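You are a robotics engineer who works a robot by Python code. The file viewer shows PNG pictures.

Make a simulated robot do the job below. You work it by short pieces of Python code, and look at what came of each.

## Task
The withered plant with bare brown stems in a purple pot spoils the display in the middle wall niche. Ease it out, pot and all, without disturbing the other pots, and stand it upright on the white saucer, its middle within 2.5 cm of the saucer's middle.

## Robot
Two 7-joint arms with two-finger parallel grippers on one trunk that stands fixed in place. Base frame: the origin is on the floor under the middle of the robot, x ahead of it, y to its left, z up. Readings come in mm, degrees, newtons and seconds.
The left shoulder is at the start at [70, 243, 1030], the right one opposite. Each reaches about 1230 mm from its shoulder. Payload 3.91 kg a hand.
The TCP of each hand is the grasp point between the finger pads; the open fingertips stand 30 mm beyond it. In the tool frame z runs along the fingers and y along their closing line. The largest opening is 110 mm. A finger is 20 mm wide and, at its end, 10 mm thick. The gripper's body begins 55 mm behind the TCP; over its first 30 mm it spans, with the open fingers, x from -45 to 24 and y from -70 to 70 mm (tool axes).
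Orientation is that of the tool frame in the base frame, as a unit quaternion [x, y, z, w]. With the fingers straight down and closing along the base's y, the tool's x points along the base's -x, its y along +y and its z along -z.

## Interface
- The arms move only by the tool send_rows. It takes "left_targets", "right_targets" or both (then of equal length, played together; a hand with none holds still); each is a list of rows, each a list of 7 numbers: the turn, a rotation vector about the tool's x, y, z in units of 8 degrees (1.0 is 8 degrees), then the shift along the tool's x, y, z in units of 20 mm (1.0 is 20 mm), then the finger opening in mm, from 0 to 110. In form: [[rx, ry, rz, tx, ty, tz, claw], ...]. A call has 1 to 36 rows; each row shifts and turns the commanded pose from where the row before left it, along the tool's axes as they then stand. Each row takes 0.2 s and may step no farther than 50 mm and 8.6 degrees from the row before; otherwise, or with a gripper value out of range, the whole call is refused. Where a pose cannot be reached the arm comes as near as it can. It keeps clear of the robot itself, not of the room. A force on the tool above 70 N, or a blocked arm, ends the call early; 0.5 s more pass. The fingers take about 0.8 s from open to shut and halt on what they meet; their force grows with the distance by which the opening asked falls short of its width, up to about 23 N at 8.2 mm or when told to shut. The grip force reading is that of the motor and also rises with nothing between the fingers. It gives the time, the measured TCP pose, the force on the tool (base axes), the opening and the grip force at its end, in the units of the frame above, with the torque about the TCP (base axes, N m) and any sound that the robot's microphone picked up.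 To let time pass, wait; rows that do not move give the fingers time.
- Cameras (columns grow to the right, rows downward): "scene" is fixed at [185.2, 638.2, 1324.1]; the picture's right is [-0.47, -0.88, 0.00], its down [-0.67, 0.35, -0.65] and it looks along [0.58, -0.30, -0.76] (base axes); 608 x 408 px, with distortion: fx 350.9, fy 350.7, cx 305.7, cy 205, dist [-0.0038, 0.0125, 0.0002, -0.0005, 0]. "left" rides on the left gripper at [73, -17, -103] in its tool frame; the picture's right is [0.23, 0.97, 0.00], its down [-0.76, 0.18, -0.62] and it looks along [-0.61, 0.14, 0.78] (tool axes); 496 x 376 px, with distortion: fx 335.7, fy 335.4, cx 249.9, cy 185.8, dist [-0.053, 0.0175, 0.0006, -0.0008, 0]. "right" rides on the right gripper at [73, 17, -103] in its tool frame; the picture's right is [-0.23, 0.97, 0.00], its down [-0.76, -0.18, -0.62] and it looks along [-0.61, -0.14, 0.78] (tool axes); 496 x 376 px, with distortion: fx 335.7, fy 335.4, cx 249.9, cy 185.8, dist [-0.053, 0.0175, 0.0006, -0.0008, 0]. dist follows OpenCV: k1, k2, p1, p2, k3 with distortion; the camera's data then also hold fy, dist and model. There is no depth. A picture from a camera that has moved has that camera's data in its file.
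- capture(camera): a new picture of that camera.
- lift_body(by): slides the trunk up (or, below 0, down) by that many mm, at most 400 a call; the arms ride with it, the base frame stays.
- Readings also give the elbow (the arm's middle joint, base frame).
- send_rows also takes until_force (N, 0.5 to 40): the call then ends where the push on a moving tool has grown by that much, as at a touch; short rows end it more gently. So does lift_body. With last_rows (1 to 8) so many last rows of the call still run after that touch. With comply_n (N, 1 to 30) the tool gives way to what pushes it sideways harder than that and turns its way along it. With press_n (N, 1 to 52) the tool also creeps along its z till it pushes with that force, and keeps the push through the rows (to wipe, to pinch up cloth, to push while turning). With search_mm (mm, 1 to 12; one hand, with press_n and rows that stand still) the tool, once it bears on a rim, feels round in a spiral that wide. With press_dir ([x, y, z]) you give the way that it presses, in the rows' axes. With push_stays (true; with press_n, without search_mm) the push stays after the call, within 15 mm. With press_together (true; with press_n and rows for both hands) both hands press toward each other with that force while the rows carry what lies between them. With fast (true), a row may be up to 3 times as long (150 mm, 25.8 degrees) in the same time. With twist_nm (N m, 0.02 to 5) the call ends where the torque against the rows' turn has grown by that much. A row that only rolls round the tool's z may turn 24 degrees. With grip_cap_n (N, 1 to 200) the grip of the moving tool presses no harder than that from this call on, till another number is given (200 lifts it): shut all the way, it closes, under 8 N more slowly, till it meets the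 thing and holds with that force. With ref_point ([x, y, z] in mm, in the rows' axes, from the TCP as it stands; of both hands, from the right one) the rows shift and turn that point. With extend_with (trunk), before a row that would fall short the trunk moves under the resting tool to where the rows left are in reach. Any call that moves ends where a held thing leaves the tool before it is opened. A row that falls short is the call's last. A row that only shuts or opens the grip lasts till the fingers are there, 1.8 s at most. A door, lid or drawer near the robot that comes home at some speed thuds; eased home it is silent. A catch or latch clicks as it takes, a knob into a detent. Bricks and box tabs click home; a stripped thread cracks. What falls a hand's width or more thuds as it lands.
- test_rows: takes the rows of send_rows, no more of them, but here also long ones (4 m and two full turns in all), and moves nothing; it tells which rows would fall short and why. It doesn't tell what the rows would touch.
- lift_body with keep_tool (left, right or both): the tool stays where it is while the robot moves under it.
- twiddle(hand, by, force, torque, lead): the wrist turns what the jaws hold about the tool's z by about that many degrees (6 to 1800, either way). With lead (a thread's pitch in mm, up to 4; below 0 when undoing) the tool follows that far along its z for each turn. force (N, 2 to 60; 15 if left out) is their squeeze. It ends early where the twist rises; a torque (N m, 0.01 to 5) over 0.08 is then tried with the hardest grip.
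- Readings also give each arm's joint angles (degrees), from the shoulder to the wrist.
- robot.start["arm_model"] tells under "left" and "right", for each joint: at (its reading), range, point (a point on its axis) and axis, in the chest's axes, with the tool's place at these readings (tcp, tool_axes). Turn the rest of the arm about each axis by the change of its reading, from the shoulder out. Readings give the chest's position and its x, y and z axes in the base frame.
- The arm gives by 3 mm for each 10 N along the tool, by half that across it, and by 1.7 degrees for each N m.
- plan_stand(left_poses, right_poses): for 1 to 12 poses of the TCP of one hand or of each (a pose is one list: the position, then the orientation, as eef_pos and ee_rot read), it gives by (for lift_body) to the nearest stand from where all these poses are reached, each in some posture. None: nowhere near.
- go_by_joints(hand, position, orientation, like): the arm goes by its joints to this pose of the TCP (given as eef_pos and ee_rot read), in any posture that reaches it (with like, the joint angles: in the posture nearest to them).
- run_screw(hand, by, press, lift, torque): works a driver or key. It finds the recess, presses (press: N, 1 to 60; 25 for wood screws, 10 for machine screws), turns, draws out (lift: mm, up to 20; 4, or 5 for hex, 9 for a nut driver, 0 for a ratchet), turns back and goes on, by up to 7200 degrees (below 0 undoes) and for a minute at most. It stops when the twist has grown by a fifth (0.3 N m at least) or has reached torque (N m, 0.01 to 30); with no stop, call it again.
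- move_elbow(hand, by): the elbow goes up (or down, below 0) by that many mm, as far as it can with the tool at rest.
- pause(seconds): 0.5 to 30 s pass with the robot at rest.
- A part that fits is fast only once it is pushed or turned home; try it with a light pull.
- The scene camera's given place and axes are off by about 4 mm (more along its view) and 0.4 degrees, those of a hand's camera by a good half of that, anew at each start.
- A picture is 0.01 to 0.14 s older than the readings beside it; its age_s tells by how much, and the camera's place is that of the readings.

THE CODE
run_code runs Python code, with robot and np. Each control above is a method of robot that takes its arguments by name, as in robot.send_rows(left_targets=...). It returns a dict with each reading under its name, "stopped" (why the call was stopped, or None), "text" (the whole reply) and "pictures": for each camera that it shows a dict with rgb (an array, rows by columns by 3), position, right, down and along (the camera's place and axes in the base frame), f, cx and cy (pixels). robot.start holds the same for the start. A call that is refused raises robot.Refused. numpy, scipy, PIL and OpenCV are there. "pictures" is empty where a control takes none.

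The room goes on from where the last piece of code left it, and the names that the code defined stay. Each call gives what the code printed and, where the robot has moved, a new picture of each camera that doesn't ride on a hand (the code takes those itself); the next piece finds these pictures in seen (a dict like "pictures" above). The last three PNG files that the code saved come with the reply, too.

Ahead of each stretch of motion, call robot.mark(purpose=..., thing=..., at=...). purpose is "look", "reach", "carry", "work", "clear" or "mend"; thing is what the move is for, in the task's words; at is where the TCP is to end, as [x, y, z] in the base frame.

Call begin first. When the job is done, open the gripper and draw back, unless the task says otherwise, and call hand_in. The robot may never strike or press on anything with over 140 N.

Request:
begin()

```text
The code runs in /workdir/runs/start0.
clock: 0.0
left_eef_pos: [704.6, 570.7, 943.8]
left_ee_rot: [-0.001, 1.0, 0.001, -0.001]
left_wrist_force: [0.2, -0.6, -0.2]
left_torque: [-0.01, 0.02, 0.01]
left_finger_gap: 110.1
left_gripper_force: 0.0
left_joint angles: [56.6, 68.0, -34.6, 102.2, 82.1, -115.2, 26.4]
left_elbow: [271.8, 734.6, 933.1]
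right_eef_pos: [813.7, -7.2, 914.1]
right_ee_rot: [0.0, 1.0, -0.001, 0.0]
right_wrist_force: [0.1, -0.2, -0.5]
right_torque: [0.04, -0.03, 0.03]
right_finger_gap: 109.8
right_gripper_force: 0.0
right_joint angles: [73.7, 20.6, -58.0, 92.6, 73.9, -115.5, 63.9]
right_elbow: [572.1, -400.6, 905.0]
trunk travel left (down, up): [-475.0, 465.0]
chest position: [10.0, 3.2, 1028.4]
chest axes: [[1.0, -0.0002, -0.0096], [0.0002, 1.0, -0.0035], [0.0096, 0.0035, 0.9999]]
at 0 s; pictures: scene
```

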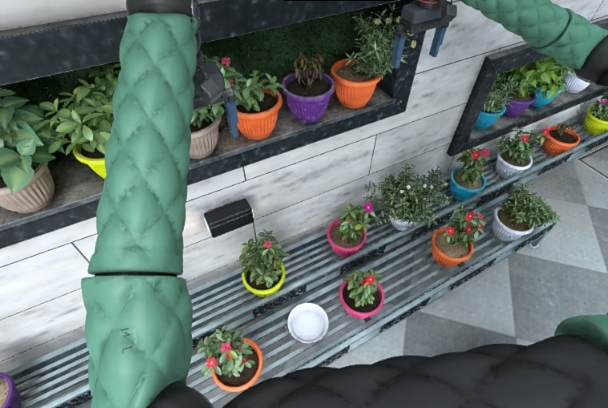

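```python
from PIL import Image
import cv2, json
print(robot.start.keys())
print(json.dumps(robot.start['arm_model'],default=lambda o:np.asarray(o).tolist()))
print(robot.start['text'])
P={}
def save(p,name,s=2):
    im=Image.fromarray(p['rgb']); im=im.resize((im.width*s,im.height*s),Image.LANCZOS); im.save(name)
for c in ['scene','left','right']:
    r=robot.capture(camera=c)
    p=r['pictures'][c]; P[c+'0']=p
    print(c,{k:v for k,v in p.items() if k!='rgb'})
    save(p,c+'0.png',3 if c=='scene' else 2)
```

```text
dict_keys(['stopped', 'text', 'clock', 'left_eef_pos', 'left_ee_rot', 'left_wrist_force', 'left_torque', 'left_finger_gap', 'left_gripper_force', 'left_joint angles', 'left_elbow', 'right_eef_pos', 'right_ee_rot', 'right_wrist_force', 'right_torque', 'right_finger_gap', 'right_gripper_force', 'right_joint angles', 'right_elbow', 'trunk travel left (down, up)', 'chest position', 'chest axes', 'pictures', 'arm_model'])
{"left": {"at": [56.57, 67.99, -34.58, 102.19, 82.09, -115.24, 26.4], "range": [[-66.0, 170.0], [-23.0, 147.0], [-147.0, 147.0], [2.0, 144.0], [-164.0, 164.0], [-115.0, 115.0], [-172.0, 172.0]], "point": [[60.1, 152.2, 1.9], [60.1, 238.9, 2.2], [111.1, 389.4, -30.3], [263.2, 732.7, -91.0], [409.8, 700.0, -25.1], [682.2, 562.4, 123.6], [683.2, 562.8, 68.6]], "axis": [[0.0, -1.0, -0.0035], [0.5429, -0.0029, 0.8398], [-0.3147, -0.9279, 0.2001], [0.3329, -0.3054, -0.8921], [-0.8024, 0.4052, -0.4381], [-0.4447, -0.8956, -0.0137], [-0.0178, -0.0065, 0.9998]], "slides": [false, false, false, false, false, false, false], "tcp": [685.6, 563.7, -66.4], "tool_axes": [[-0.9998, 0.0004, -0.0178], [0.0003, 1.0, 0.0065], [0.0178, 0.0065, -0.9998]]}, "right": {"at": [73.69, 20.58, -58.02, 92.62, 73.87, -115.53, 63.89], "range": [[-66.0, 170.0], [-23.0, 147.0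], [-147.0, 147.0], [2.0, 144.0], [-164.0, 164.0], [-115.0, 115.0], [-172.0, 172.0]], "point": [[60.1, -159.5, 0.8], [60.1, -246.1, 0.5], [206.3, -303.0, -41.0], [563.4, -406.3, -121.7], [659.7, -288.9, -59.7], [791.7, -14.7, 90.6], [792.8, -14.4, 35.7]], "axis": [[0.0, -1.0, -0.0035], [-0.2715, 0.0034, -0.9624], [0.901, -0.3505, -0.2555], [0.0512, -0.4989, 0.8651], [0.3891, 0.8078, 0.4428], [0.8978, -0.4402, 0.0141], [0.0185, 0.0057, -0.9998]], "slides": [false, false, false, false, false, false, false], "tcp": [795.3, -13.6, -99.3], "tool_axes": [[-0.9998, 0.0002, -0.0185], [0.0001, 1.0, 0.0057], [0.0185, 0.0057, -0.9998]]}}
clock: 0.0
left_eef_pos: [704.6, 570.7, 943.8]
left_ee_rot: [-0.001, 1.0, 0.001, -0.001]
left_wrist_force: [0.2, -0.6, -0.2]
left_torque: [-0.01, 0.02, 0.01]
left_finger_gap: 110.1
left_gripper_force: 0.0
left_joint angles: [56.6, 68.0, -34.6, 102.2, 82.1, -115.2, 26.4]
left_elbow: [271.8, 734.6, 933.1]
right_eef_pos: [813.7, -7.2, 914.1]
right_ee_rot: [0.0, 1.0, -0.001, 0.0]
right_wrist_force: [0.1, -0.2, -0.5]
right_torque: [0.04, -0.03, 0.03]
right_finger_gap: 109.8
right_gripper_force: 0.0
right_joint angles: [73.7, 20.6, -58.0, 92.6, 73.9, -115.5, 63.9]
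right_elbow: [572.1, -400.6, 905.0]
trunk travel left (down, up): [-475.0, 465.0]
chest position: [10.0, 3.2, 1028.4]
chest axes: [[1.0, -0.0002, -0.0096], [0.0002, 1.0, -0.0035], [0.0096, 0.0035, 0.9999]]
scene {'position': array([ 185.2,  638.2, 1324.1]), 'right': array([-0.4666, -0.8845,  0.    ]), 'down': array([-0.6696,  0.3532, -0.6533]), 'along': array([ 0.5778, -0.3048, -0.7571]), 'f': 350.9, 'cx': 305.7, 'cy': 205.0, 'fy': 350.7, 'dist': array([-0.0038,  0.0125,  0.0002, -0.0005,  0.    ]), 'model': 'radial', 'age_s': 0.108}
left {'position': array([ 631.9,  552.2, 1047.6]), 'right': array([-0.2256,  0.9743, -0.0015]), 'down': array([0.7621, 0.1774, 0.6227]), 'along': array([ 0.607 ,  0.1392, -0.7825]), 'f': 335.7, 'cx': 249.9, 'cy': 185.8, 'fy': 335.4, 'dist': array([-0.053 ,  0.0175,  0.0006, -0.0008,  0.    ]), 'model': 'radial', 'age_s': 0.036}
right {'position': array([ 739.2,   12.2, 1017.3]), 'right': array([ 0.2283,  0.9736, -0.0021]), 'down': array([ 0.7622, -0.1773,  0.6225]), 'along': array([ 0.6057, -0.1437, -0.7826]), 'f': 335.7, 'cx': 249.9, 'cy': 185.8, 'fy': 335.4, 'dist': array([-0.053 ,  0.0175,  0.0006, -0.0008,  0.    ]), 'model': 'radial', 'age_s': 0.022}
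at 0 s; pictures: scene0.png, left0.png, right0.png
```

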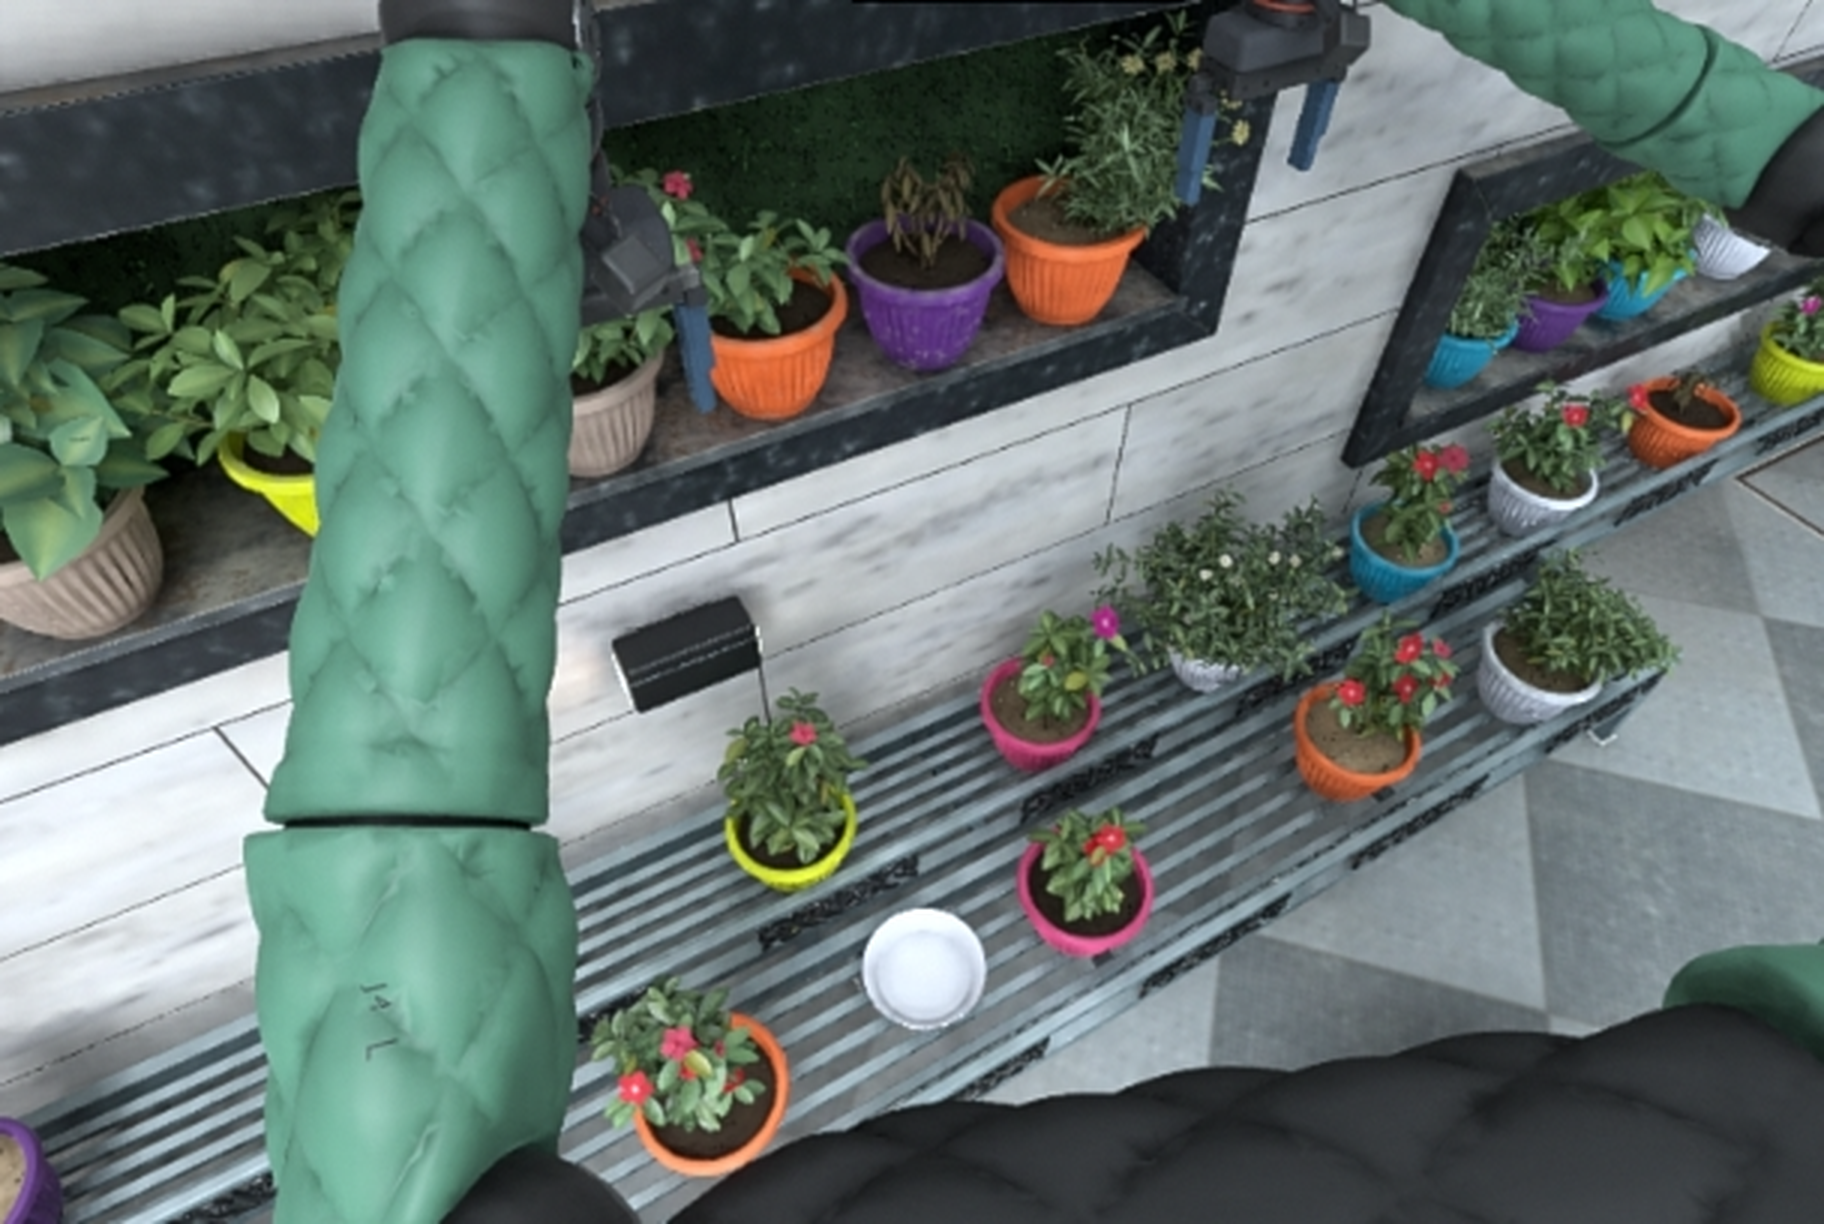

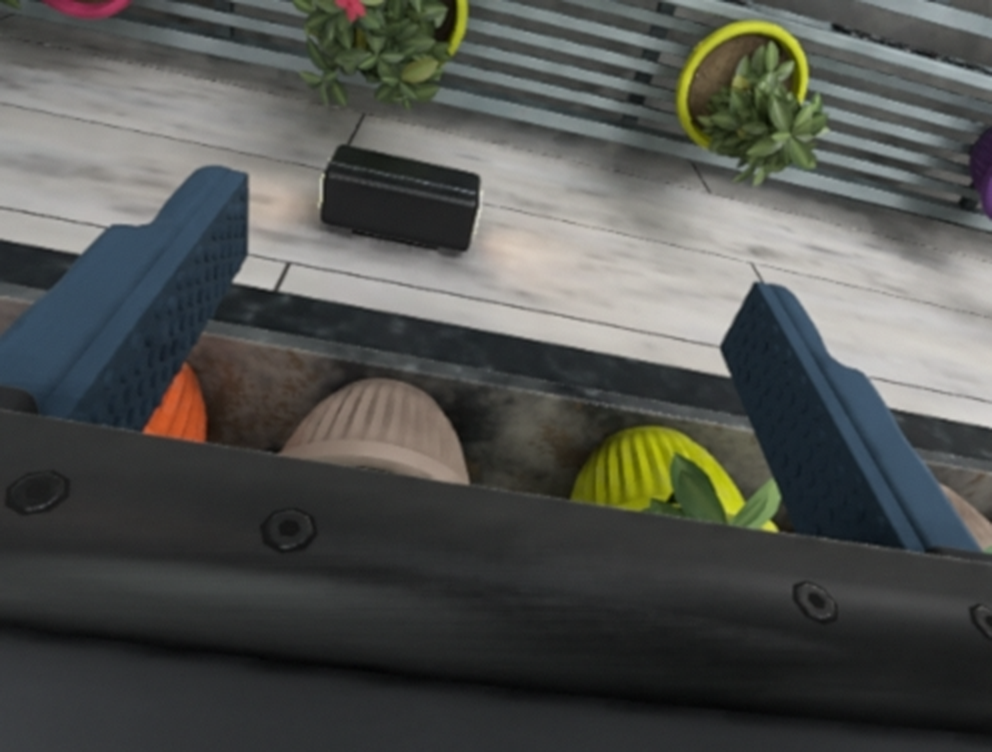

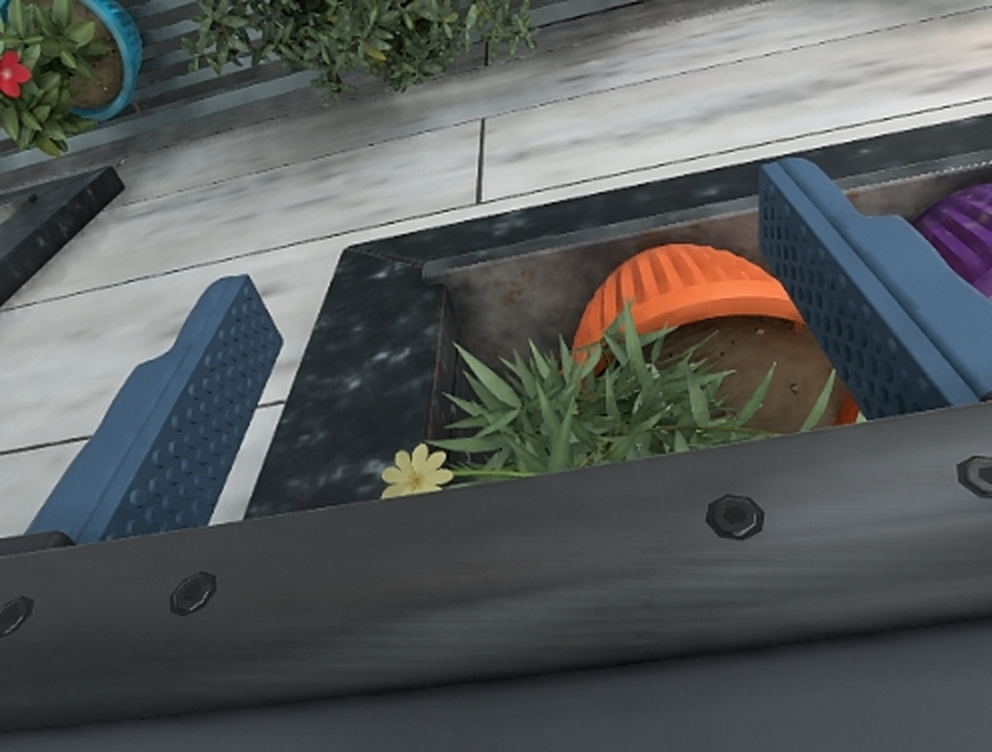

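```python
from scipy.spatial.transform import Rotation as Rot
def K(p): return np.array([[p['f'],0,p['cx']],[0,p['fy'],p['cy']],[0,0,1.]])
def RM(p):
    R=np.array([p['right'],p['down'],p['along']],float)
    u,s,vt=np.linalg.svd(R); return u@vt
def ray(p,uv,s=1):
    uv=(np.array(uv,float)+0.5)/s-0.5
    n=cv2.undistortPoints(uv.reshape(1,1,2),K(p),np.array(p['dist'],float)).ravel()
    d=RM(p).T@np.array([n[0],n[1],1.]); return np.array(p['position'],float),d/np.linalg.norm(d)
def proj(p,X,s=1):
    X=np.atleast_2d(np.array(X,float)); Xc=(X-p['position'])@RM(p).T
    uv,_=cv2.projectPoints(Xc,np.zeros(3),np.zeros(3),K(p),np.array(p['dist'],float))
    return (uv.reshape(-1,2)+0.5)*s-0.5
def tri(*rs):
    A=np.zeros((3,3));b=np.zeros(3)
    for o,d in rs:
        M=np.eye(3)-np.outer(d,d);A+=M;b+=M@o
    X=np.linalg.solve(A,b)
    return X.round(1),[round(float(np.linalg.norm(np.cross(X-o,d))),1) for o,d in rs]
def onp(r,ax,v):
    o,d=r; return (o+d*(v-o[ax])/d[ax]).round(1)
S,L,R_=P['scene0'],P['left0'],P['right0']
print('frame corner',tri(ray(S,(1217,333),3),ray(R_,(345,248),2)))
print('joint top',tri(ray(S,(1130,405),3),ray(R_,(480,203),2)))
print('joint bot',tri(ray(S,(1109,524),3),ray(R_,(483,118),2)))
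print('joint2 top',tri(ray(S,(731,500),3),ray(L,(277,291),2)))
print('joint2 bot',tri(ray(S,(736,541),3),ray(L,(289,263),2)))
print('inner corner',tri(ray(S,(1184,298),3),ray(R_,(428,275),2)))
print('flower red on yellow',tri(ray(S,(803,733),3),ray(L,(350,6),2)))
print('flower red on blue',tri(ray(S,(1427,463),3),ray(R_,(8,73),2)))
print('yellow flower',tri(ray(S,(1240,131),3),ray(R_,(416,474),2)))
print('2nd frame',tri(ray(S,(1347,462),3),ray(R_,(112,167),2)))
def crop(p,box,s,name):
    im=Image.fromarray(p['rgb']).crop(box); im=im.resize((im.width*s,im.height*s),Image.BICUBIC); im.save(name)
crop(S,(230,0,430,150),8,'c1.png')
crop(S,(230,230,410,370),8,'c2.png')
```

```text
frame corner (array([ 913.1, -125.4,  644.5]), [3.9, 3.9])
joint top (array([945.6, -49.1, 549.2]), [4.8, 4.8])
joint bot (array([943.4, -50.3, 356.5]), [5.1, 5.1])
joint2 top (array([900.3, 457. , 657.1]), [0.4, 0.4])
joint2 bot (array([923.7, 450.4, 581.4]), [2.7, 2.7])
inner corner (array([911.6, -64.9, 706. ]), [4.9, 4.9])
flower red on yellow (array([750.8, 463.4, 477.6]), [2.5, 2.5])
flower red on blue (array([ 785.8, -415.9,  438.6]), [4.0, 4.0])
yellow flower (array([856.4, -33.8, 907.6]), [5.2, 5.2])
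2nd frame (array([ 905.8, -440.1,  338.8]), [8.7, 8.7])
at 0 s; pictures: c1.png, c2.png
```

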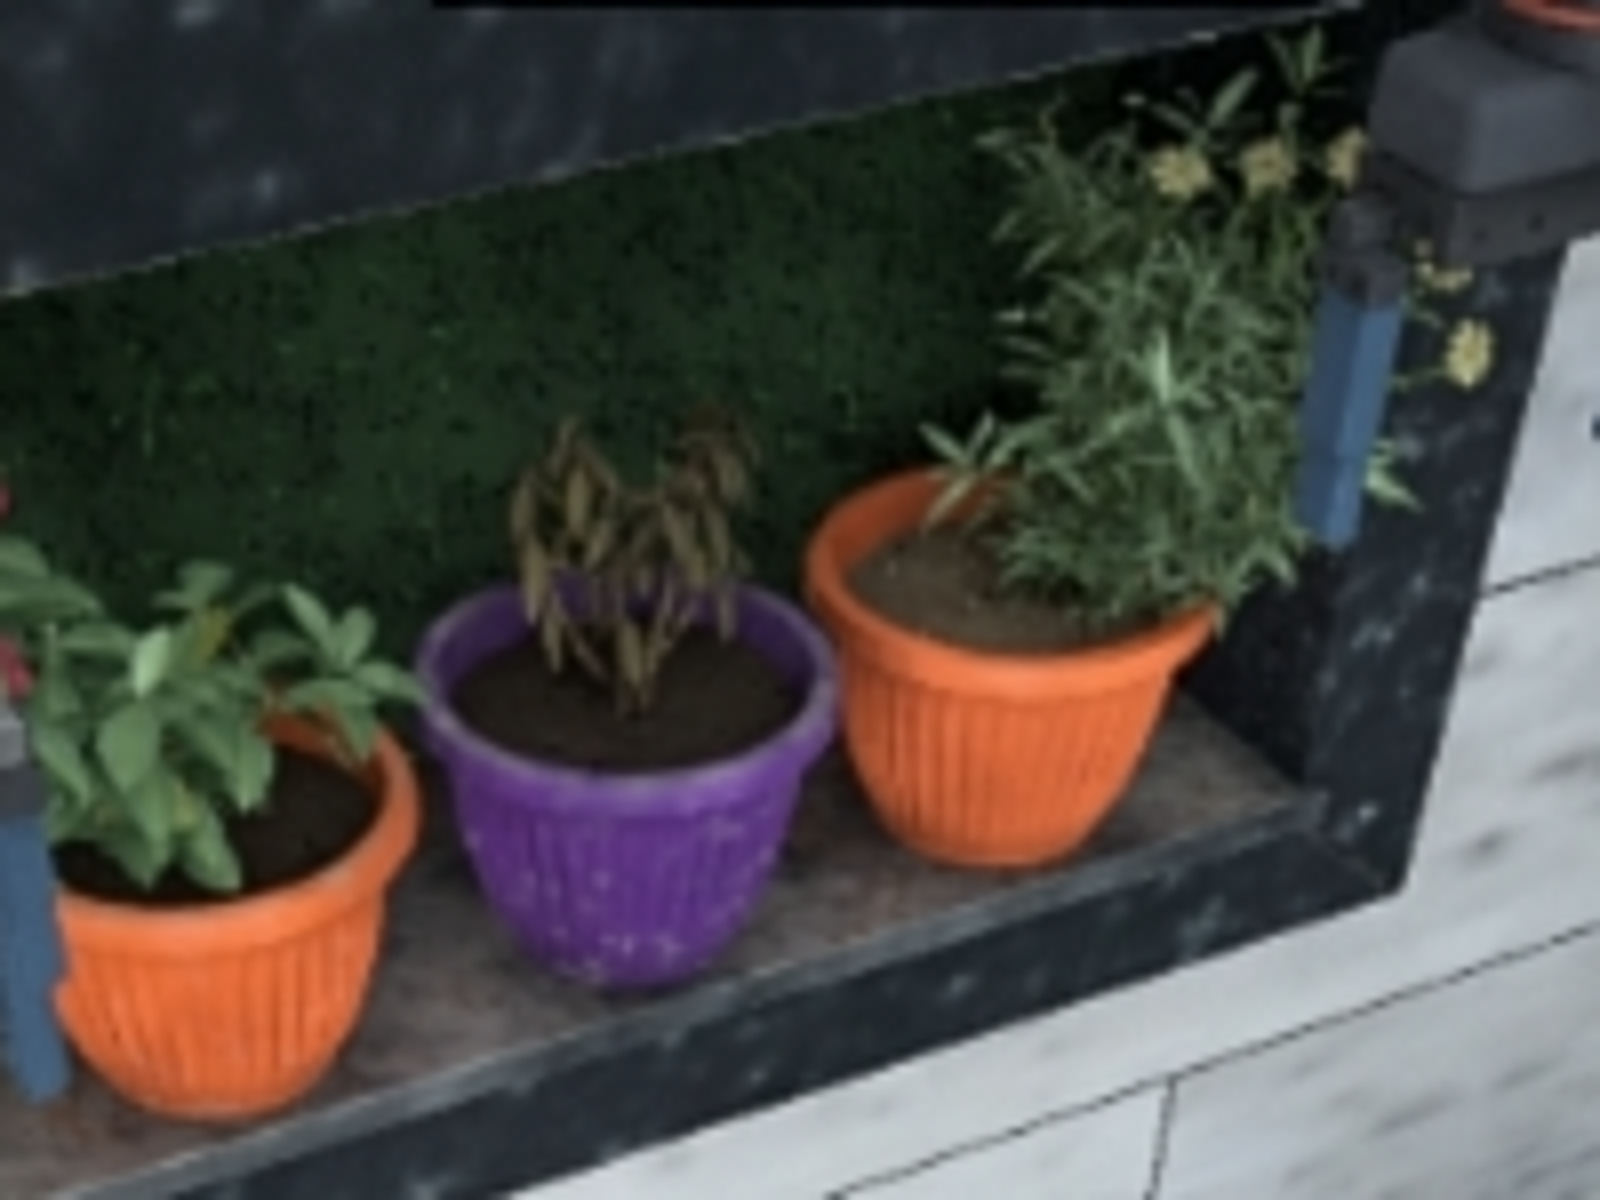

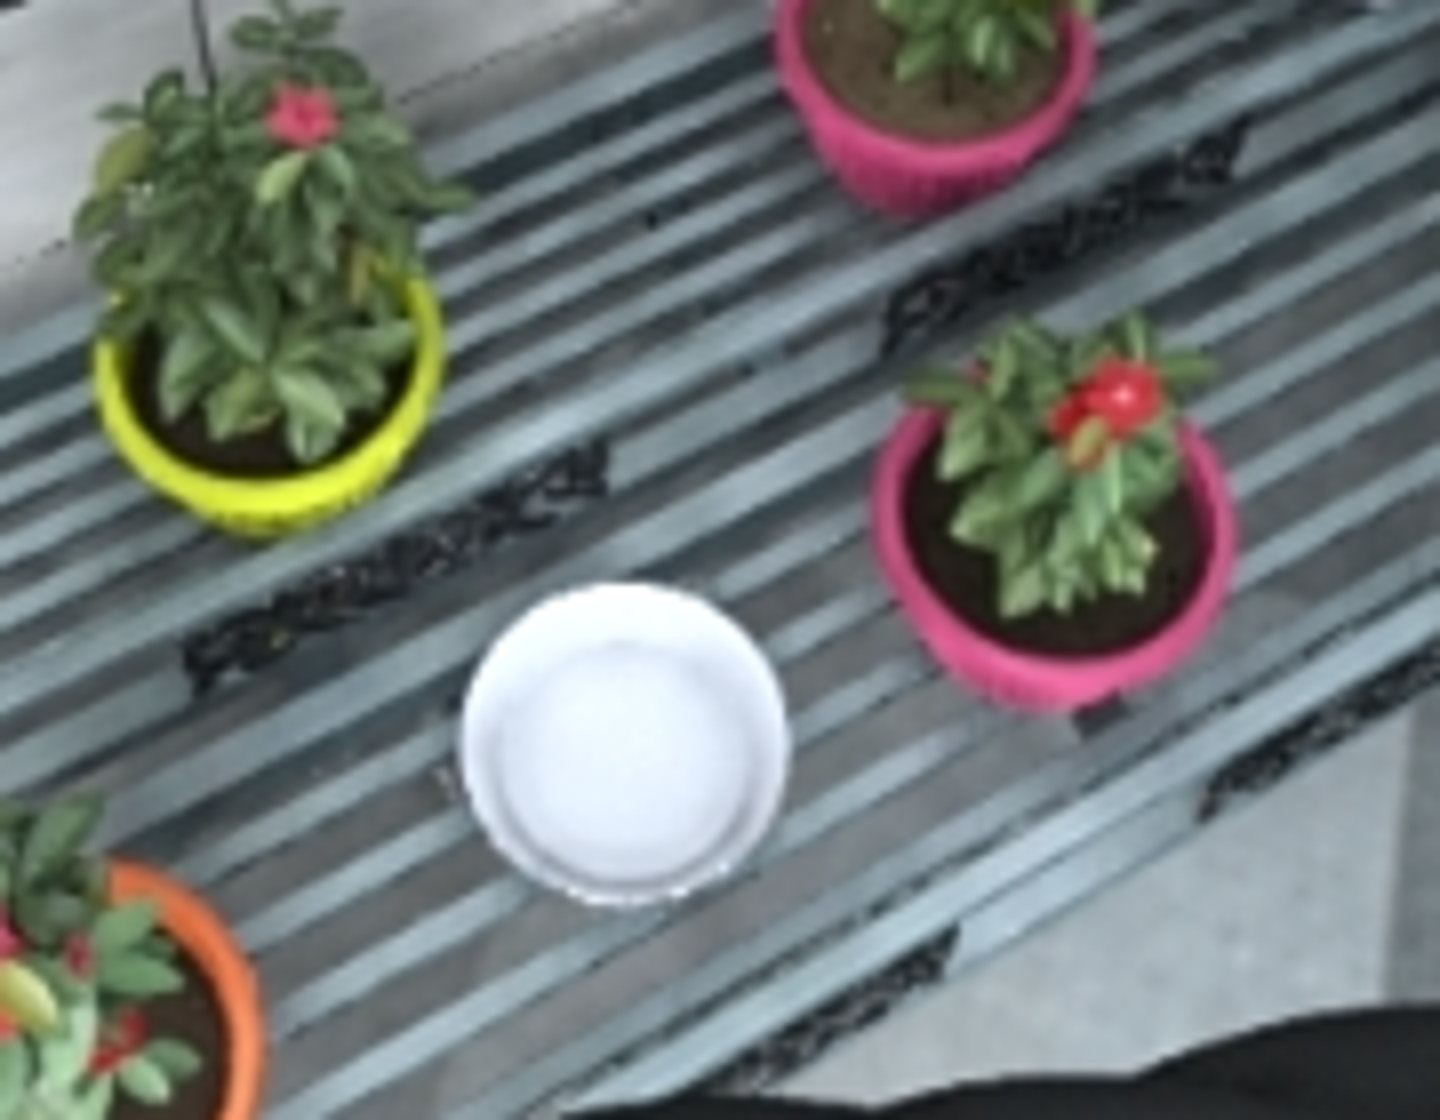

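```python
def c1(u,v): return ray(S,(u+230*8,v),8)
def c2(u,v): return ray(S,(u+230*8,v+230*8),8)
print('top edge',[onp(c1(*q),0,912) for q in [(0,298),(700,145),(1340,10)]], onp(ray(S,(0,258),3),0,912),onp(ray(S,(358,188),3),0,912))
print('sill edge x=912',[onp(c1(*q),0,912) for q in [(180,1190),(700,1010),(1320,810)]],onp(ray(S,(0,695),3),0,912))
print('sill edge z=706',[onp(c1(*q),2,706) for q in [(180,1190),(700,1010),(1320,810)]],onp(ray(S,(0,695),3),2,706))
print('frame bottom',[onp(ray(S,q,3),0,912) for q in [(0,745),(563,553),(1217,333)]])
print('frame bottom R',[onp(ray(R_,q,2),0,912) for q in [(345,248),(700,175),(990,115)]])
print('frame bottom L',[onp(ray(L,q,2),0,912) for q in [(0,240),(500,332),(990,425)]])
print('sill R',[onp(ray(R_,q,2),0,912) for q in [(428,265),(750,203),(990,155)]])
print('sill L',[onp(ray(L,q,2),0,912) for q in [(220,322),(500,372),(990,462)]])
print('base front',onp(c1(625,992),2,703))
from scipy.optimize import least_squares
def circ(pts):
    pts=np.array(pts)[:,:2]; f=lambda q:np.linalg.norm(pts-q[:2],axis=1)-q[2]
    r=least_squares(f,[*pts.mean(0),50]); return r.x.round(1),np.abs(r.fun).max().round(1)
rim=[(413,675),(440,620),(500,585),(760,592),(815,635),(836,680),(810,740),(730,782),(625,798),(520,778),(440,730)]
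for z in [790,800,810,820,830]:
    print(z,circ([onp(c1(*q),2,z) for q in rim]))
sau=[(461,745),(500,635),(625,582),(750,635),(791,745),(745,857),(625,906),(505,858)]
for z in [100,150,200,250,300]:
    print(z,circ([onp(c2(*q),2,z) for q in sau]))
crop(R_,(280,40,496,230),6,'c1.png')
crop(L,(0,0,496,130),3,'c2.png')
```

```text
top edge [array([ 912. ,  433. , 1001.7]), array([ 912. ,  225.8, 1001.9]), array([ 912. ,    1.8, 1000.6])] [ 912.   843.7 1001.6] [912.  652.4 998.7]
sill edge x=912 [array([912. , 420.6, 698.9]), array([912. , 217.5, 703.6]), array([912. , -61.4, 703. ])] [ 912.  1019.   696.1]
sill edge z=706 [array([903.8, 423.1, 706. ]), array([909.2, 219.1, 706. ]), array([908.5, -58.1, 706. ])] [ 900.5 1013.   706. ]
frame bottom [array([ 912. , 1045.8,  649.1]), array([912. , 612.2, 651. ]), array([ 912. , -118.6,  648.7])]
frame bottom R [array([ 912. , -129.4,  639.8]), array([912. ,  89.9, 644. ]), array([912. , 251.8, 643. ])]
frame bottom L [array([912. , 264.9, 641. ]), array([912. , 616.2, 638.7]), array([ 912. , 1047.5,  636.3])]
sill R [array([912. , -70.7, 685.4]), array([912. , 105.3, 689.8]), array([912. , 226.3, 689.5])]
sill L [array([912. , 428.7, 687.3]), array([912. , 616.3, 686.4]), array([ 912. , 1013.5,  687.2])]
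base front [934.9 236.1 703. ]
790 (array([995.7, 204.3,  76.6]), np.float64(2.4))
800 (array([980.5, 212.4,  75.1]), np.float64(2.3))
810 (array([965.3, 220.5,  73.7]), np.float64(2.3))
820 (array([950.2, 228.6,  72.3]), np.float64(2.3))
830 (array([935. , 236.7,  70.8]), np.float64(2.2))
100 (array([627.5, 396.5,  74.5]), np.float64(0.9))
150 (array([609.4, 406.4,  71.4]), np.float64(1.0))
200 (array([591.4, 416.3,  68.4]), np.float64(0.9))
250 (array([573.3, 426.2,  65.4]), np.float64(0.8))
300 (array([555.3, 436. ,  62.3]), np.float64(0.8))
at 0 s; pictures: c1.png, c2.png
```

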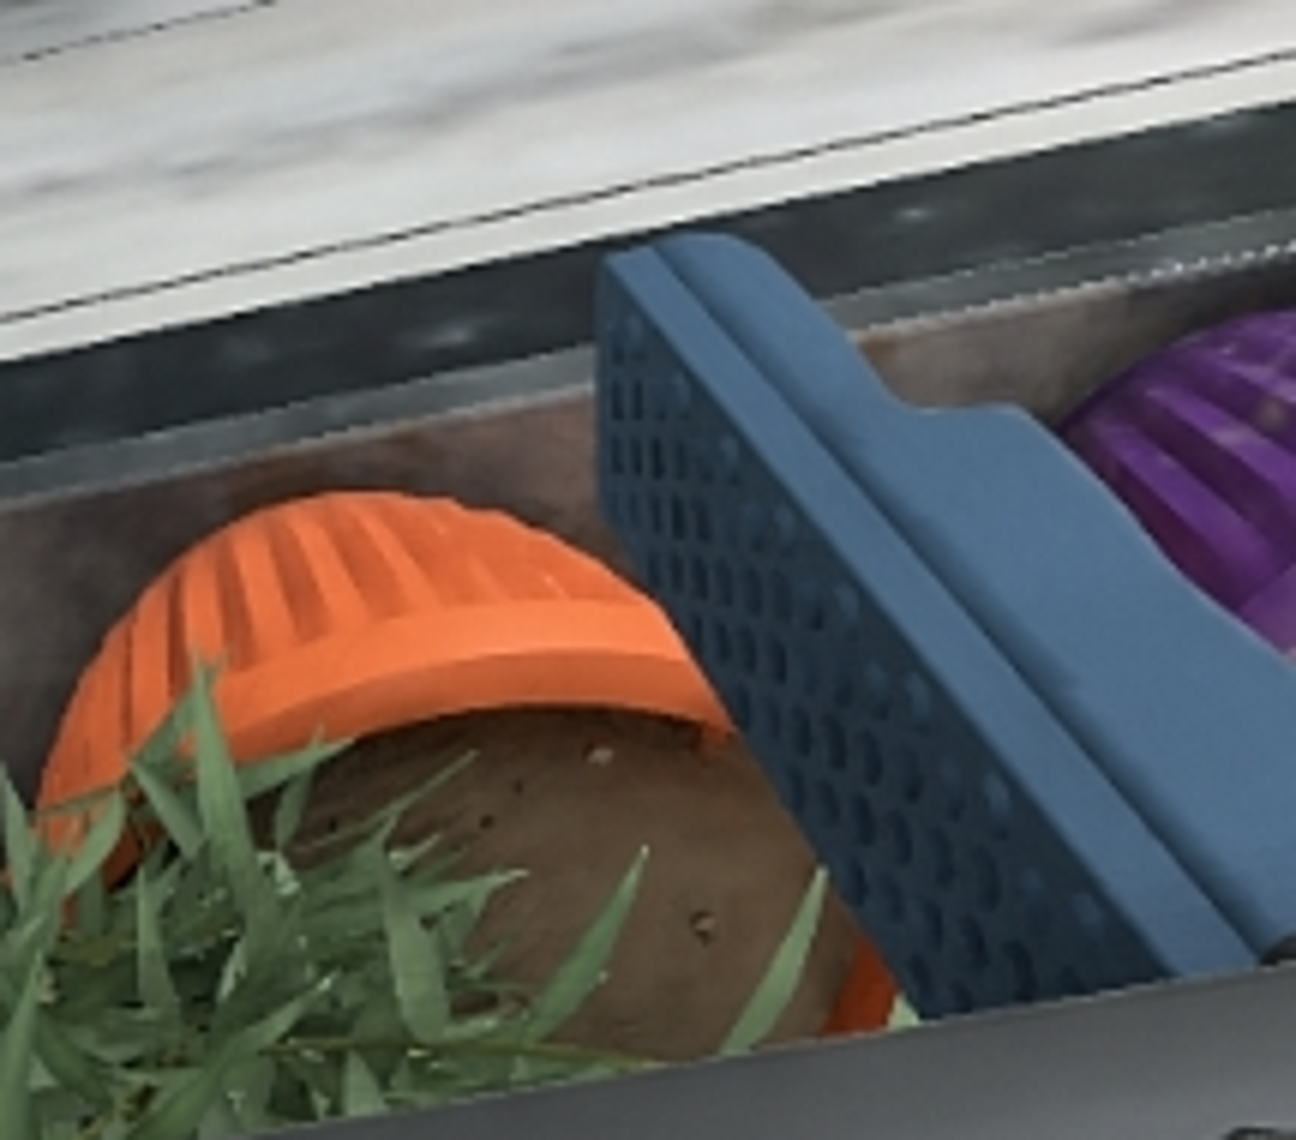

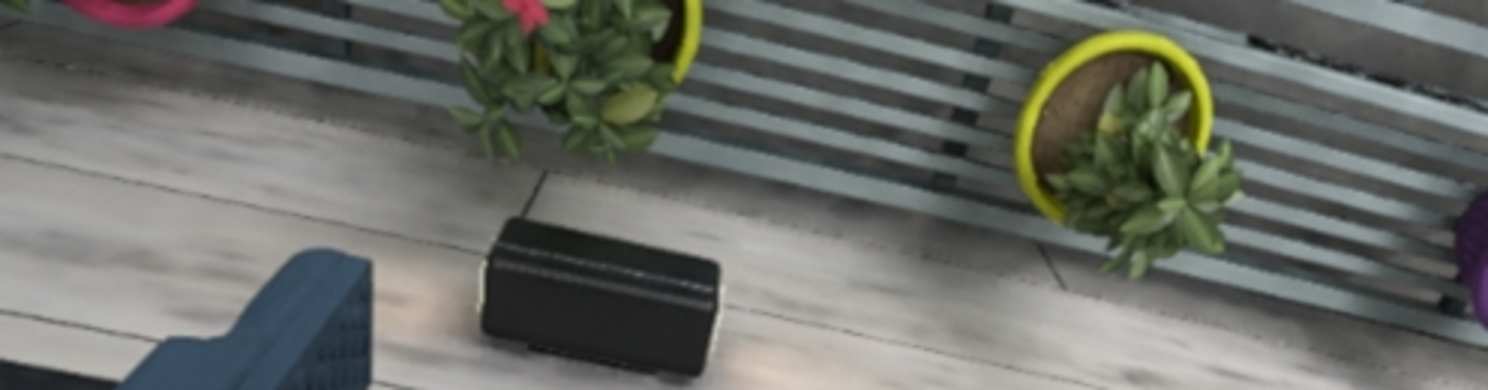

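```python
def Rtool(theta,side,yaw=0):
    t=np.radians(theta); z=np.array([np.sin(t),0,-np.cos(t)]); x=np.array([0,side,0.]); y=np.cross(z,x)
    return Rot.from_euler('z',yaw,degrees=True)*Rot.from_matrix(np.c_[x,y,z])
def rows_from(p0,R0,poses):
    out=[];p=np.array(p0,float);R=R0
    for q,Rq,g in poses:
        rv=(R.inv()*Rq).as_rotvec(degrees=True)/8
        t=R.inv().apply(np.array(q)-p)/20
        out.append([*map(float,rv),*map(float,t),float(g)]); p=np.array(q,float);R=Rq
    return out
st=robot.start
for h,side in [('left',1),('right',-1)]:
    p0=st[h+'_eef_pos'];R0=Rot.from_quat(st[h+'_ee_rot'])
    Rg=Rtool(25,side)
    poses=[([800,220,900],Rg,50),([884,220,822],Rg,50),([884,220,850],Rg,50),([700,240,850],Rg,50),([510,416,560],Rg,50),([510,416,320],Rg,50)]
    r=robot.test_rows(**{h+'_targets':rows_from(p0,R0,poses)})
    print(h,r['text'])
    print(robot.plan_stand(**{h+'_poses':[[*q,*Rq.as_quat()] for q,Rq,g in poses]})['text'])
crop(S,(370,0,608,110),6,'c1.png')
crop(S,(100,0,260,150),6,'c2.png')
```

```text
left every row is in reach
by: 0.0
right every row is in reach
by: -100.0
at 0 s; pictures: scene, c1.png, c2.png
```

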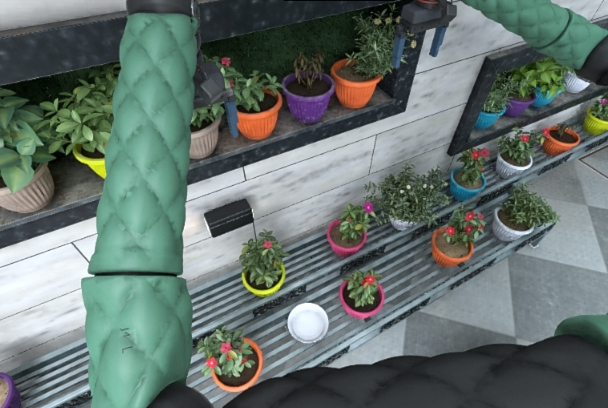

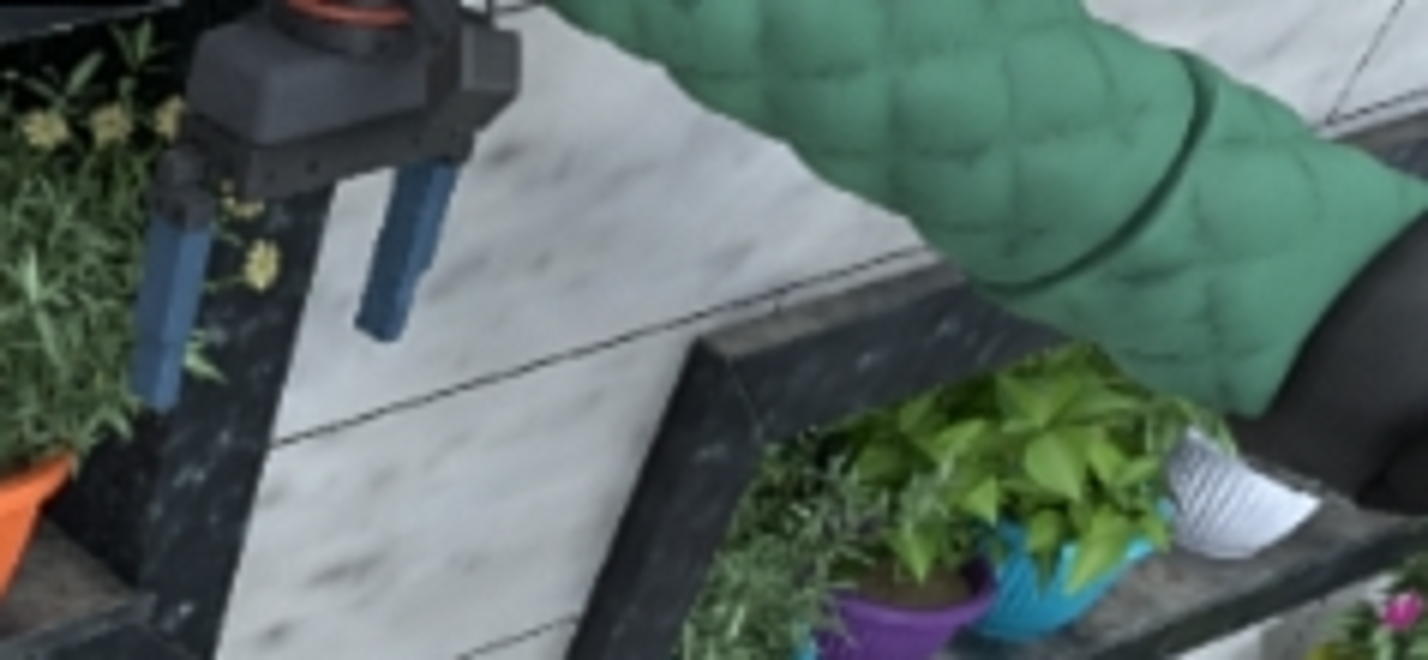

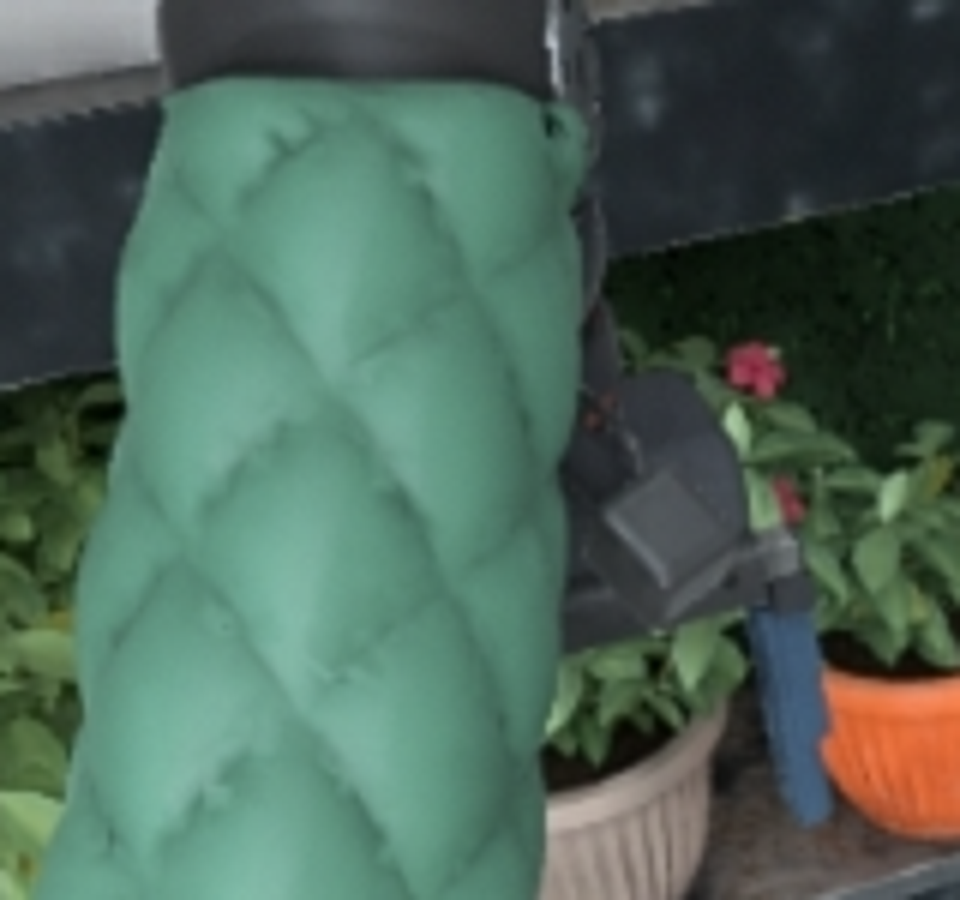

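```python
from scipy.spatial.transform import Slerp
from scipy.interpolate import CubicSpline, PchipInterpolator
cur=robot.start
def pose(r=None):
    r=r or cur; return np.array(r['left_eef_pos'],float),Rot.from_quat(r['left_ee_rot'])
def ease(n,a=0.6):
    t=np.arange(1,n+1)/n; return (1-a)*t+a*(3*t**2-2*t**3)
def bez(C,s):
    C=[np.array(c,float) for c in C]
    while len(C)>1: C=[(1-s)*a+s*b for a,b in zip(C[:-1],C[1:])]
    return C[0]
def path(C,R1,g0,g1,n,a=0.6):
    p0,R0=pose(); sl=Slerp([0,1],Rot.concatenate([R0,R1]))
    return rows_from(p0,R0,[(bez([p0]+C,s),sl(min(s,1.0)),g0+(g1-g0)*s) for s in ease(n,a)])
def chk(rows):
    a=np.array(rows); print('max step',(np.linalg.norm(a[:,3:6],axis=1)*20).max().round(1),'max turn',(np.linalg.norm(a[:,:3],axis=1)*8).max().round(2))
def show(r):
    print('stopped',r['stopped'])
    for k in ['clock','left_eef_pos','left_ee_rot','left_wrist_force','left_torque','left_finger_gap','left_gripper_force','left_joint angles','left_elbow','right_eef_pos','chest position']: print(k,r[k])
    for l in r['text'].split('\n'):
        if not l.startswith(('left_','right_','clock','chest','trunk')): print('>>',l)
def snap(name,cams=('left',),s=2):
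    for c in cams:
        p=robot.capture(camera=c)['pictures'][c]; P[c+name]=p; save(p,c+'_'+name+'.png',s)
Rg=Rtool(25,1)
rows=path([[730,330,925],[820,224,885]],Rg,110,44,15)
chk(rows); print(robot.test_rows(left_targets=rows)['text'])
robot.mark(purpose='reach',thing='withered plant in the purple pot',at=[820,224,885])
cur=robot.send_rows(left_targets=rows); show(cur)
snap('1',('left','scene'),3)
```

```text
max step 33.5 max turn 8.03
every row is in reach
stopped None
clock 4.3
left_eef_pos [818.1, 221.8, 888.0]
left_ee_rot [0.691, 0.69, 0.151, 0.152]
left_wrist_force [0.2, 0.1, 0.2]
left_torque [0.01, -0.01, -0.03]
left_finger_gap 44.5
left_gripper_force 0.0
left_joint angles [72.6, 46.8, -63.1, 110.0, 61.6, -93.2, -34.6]
left_elbow [450.5, 612.7, 924.2]
right_eef_pos [813.5, -7.3, 914.0]
chest position [10.5, 2.1, 1027.8]
>> left joints allow a turn about the tool's z of: [140.0, -220.0]
at 4 s; pictures: scene, left_1.png, scene_1.png
```

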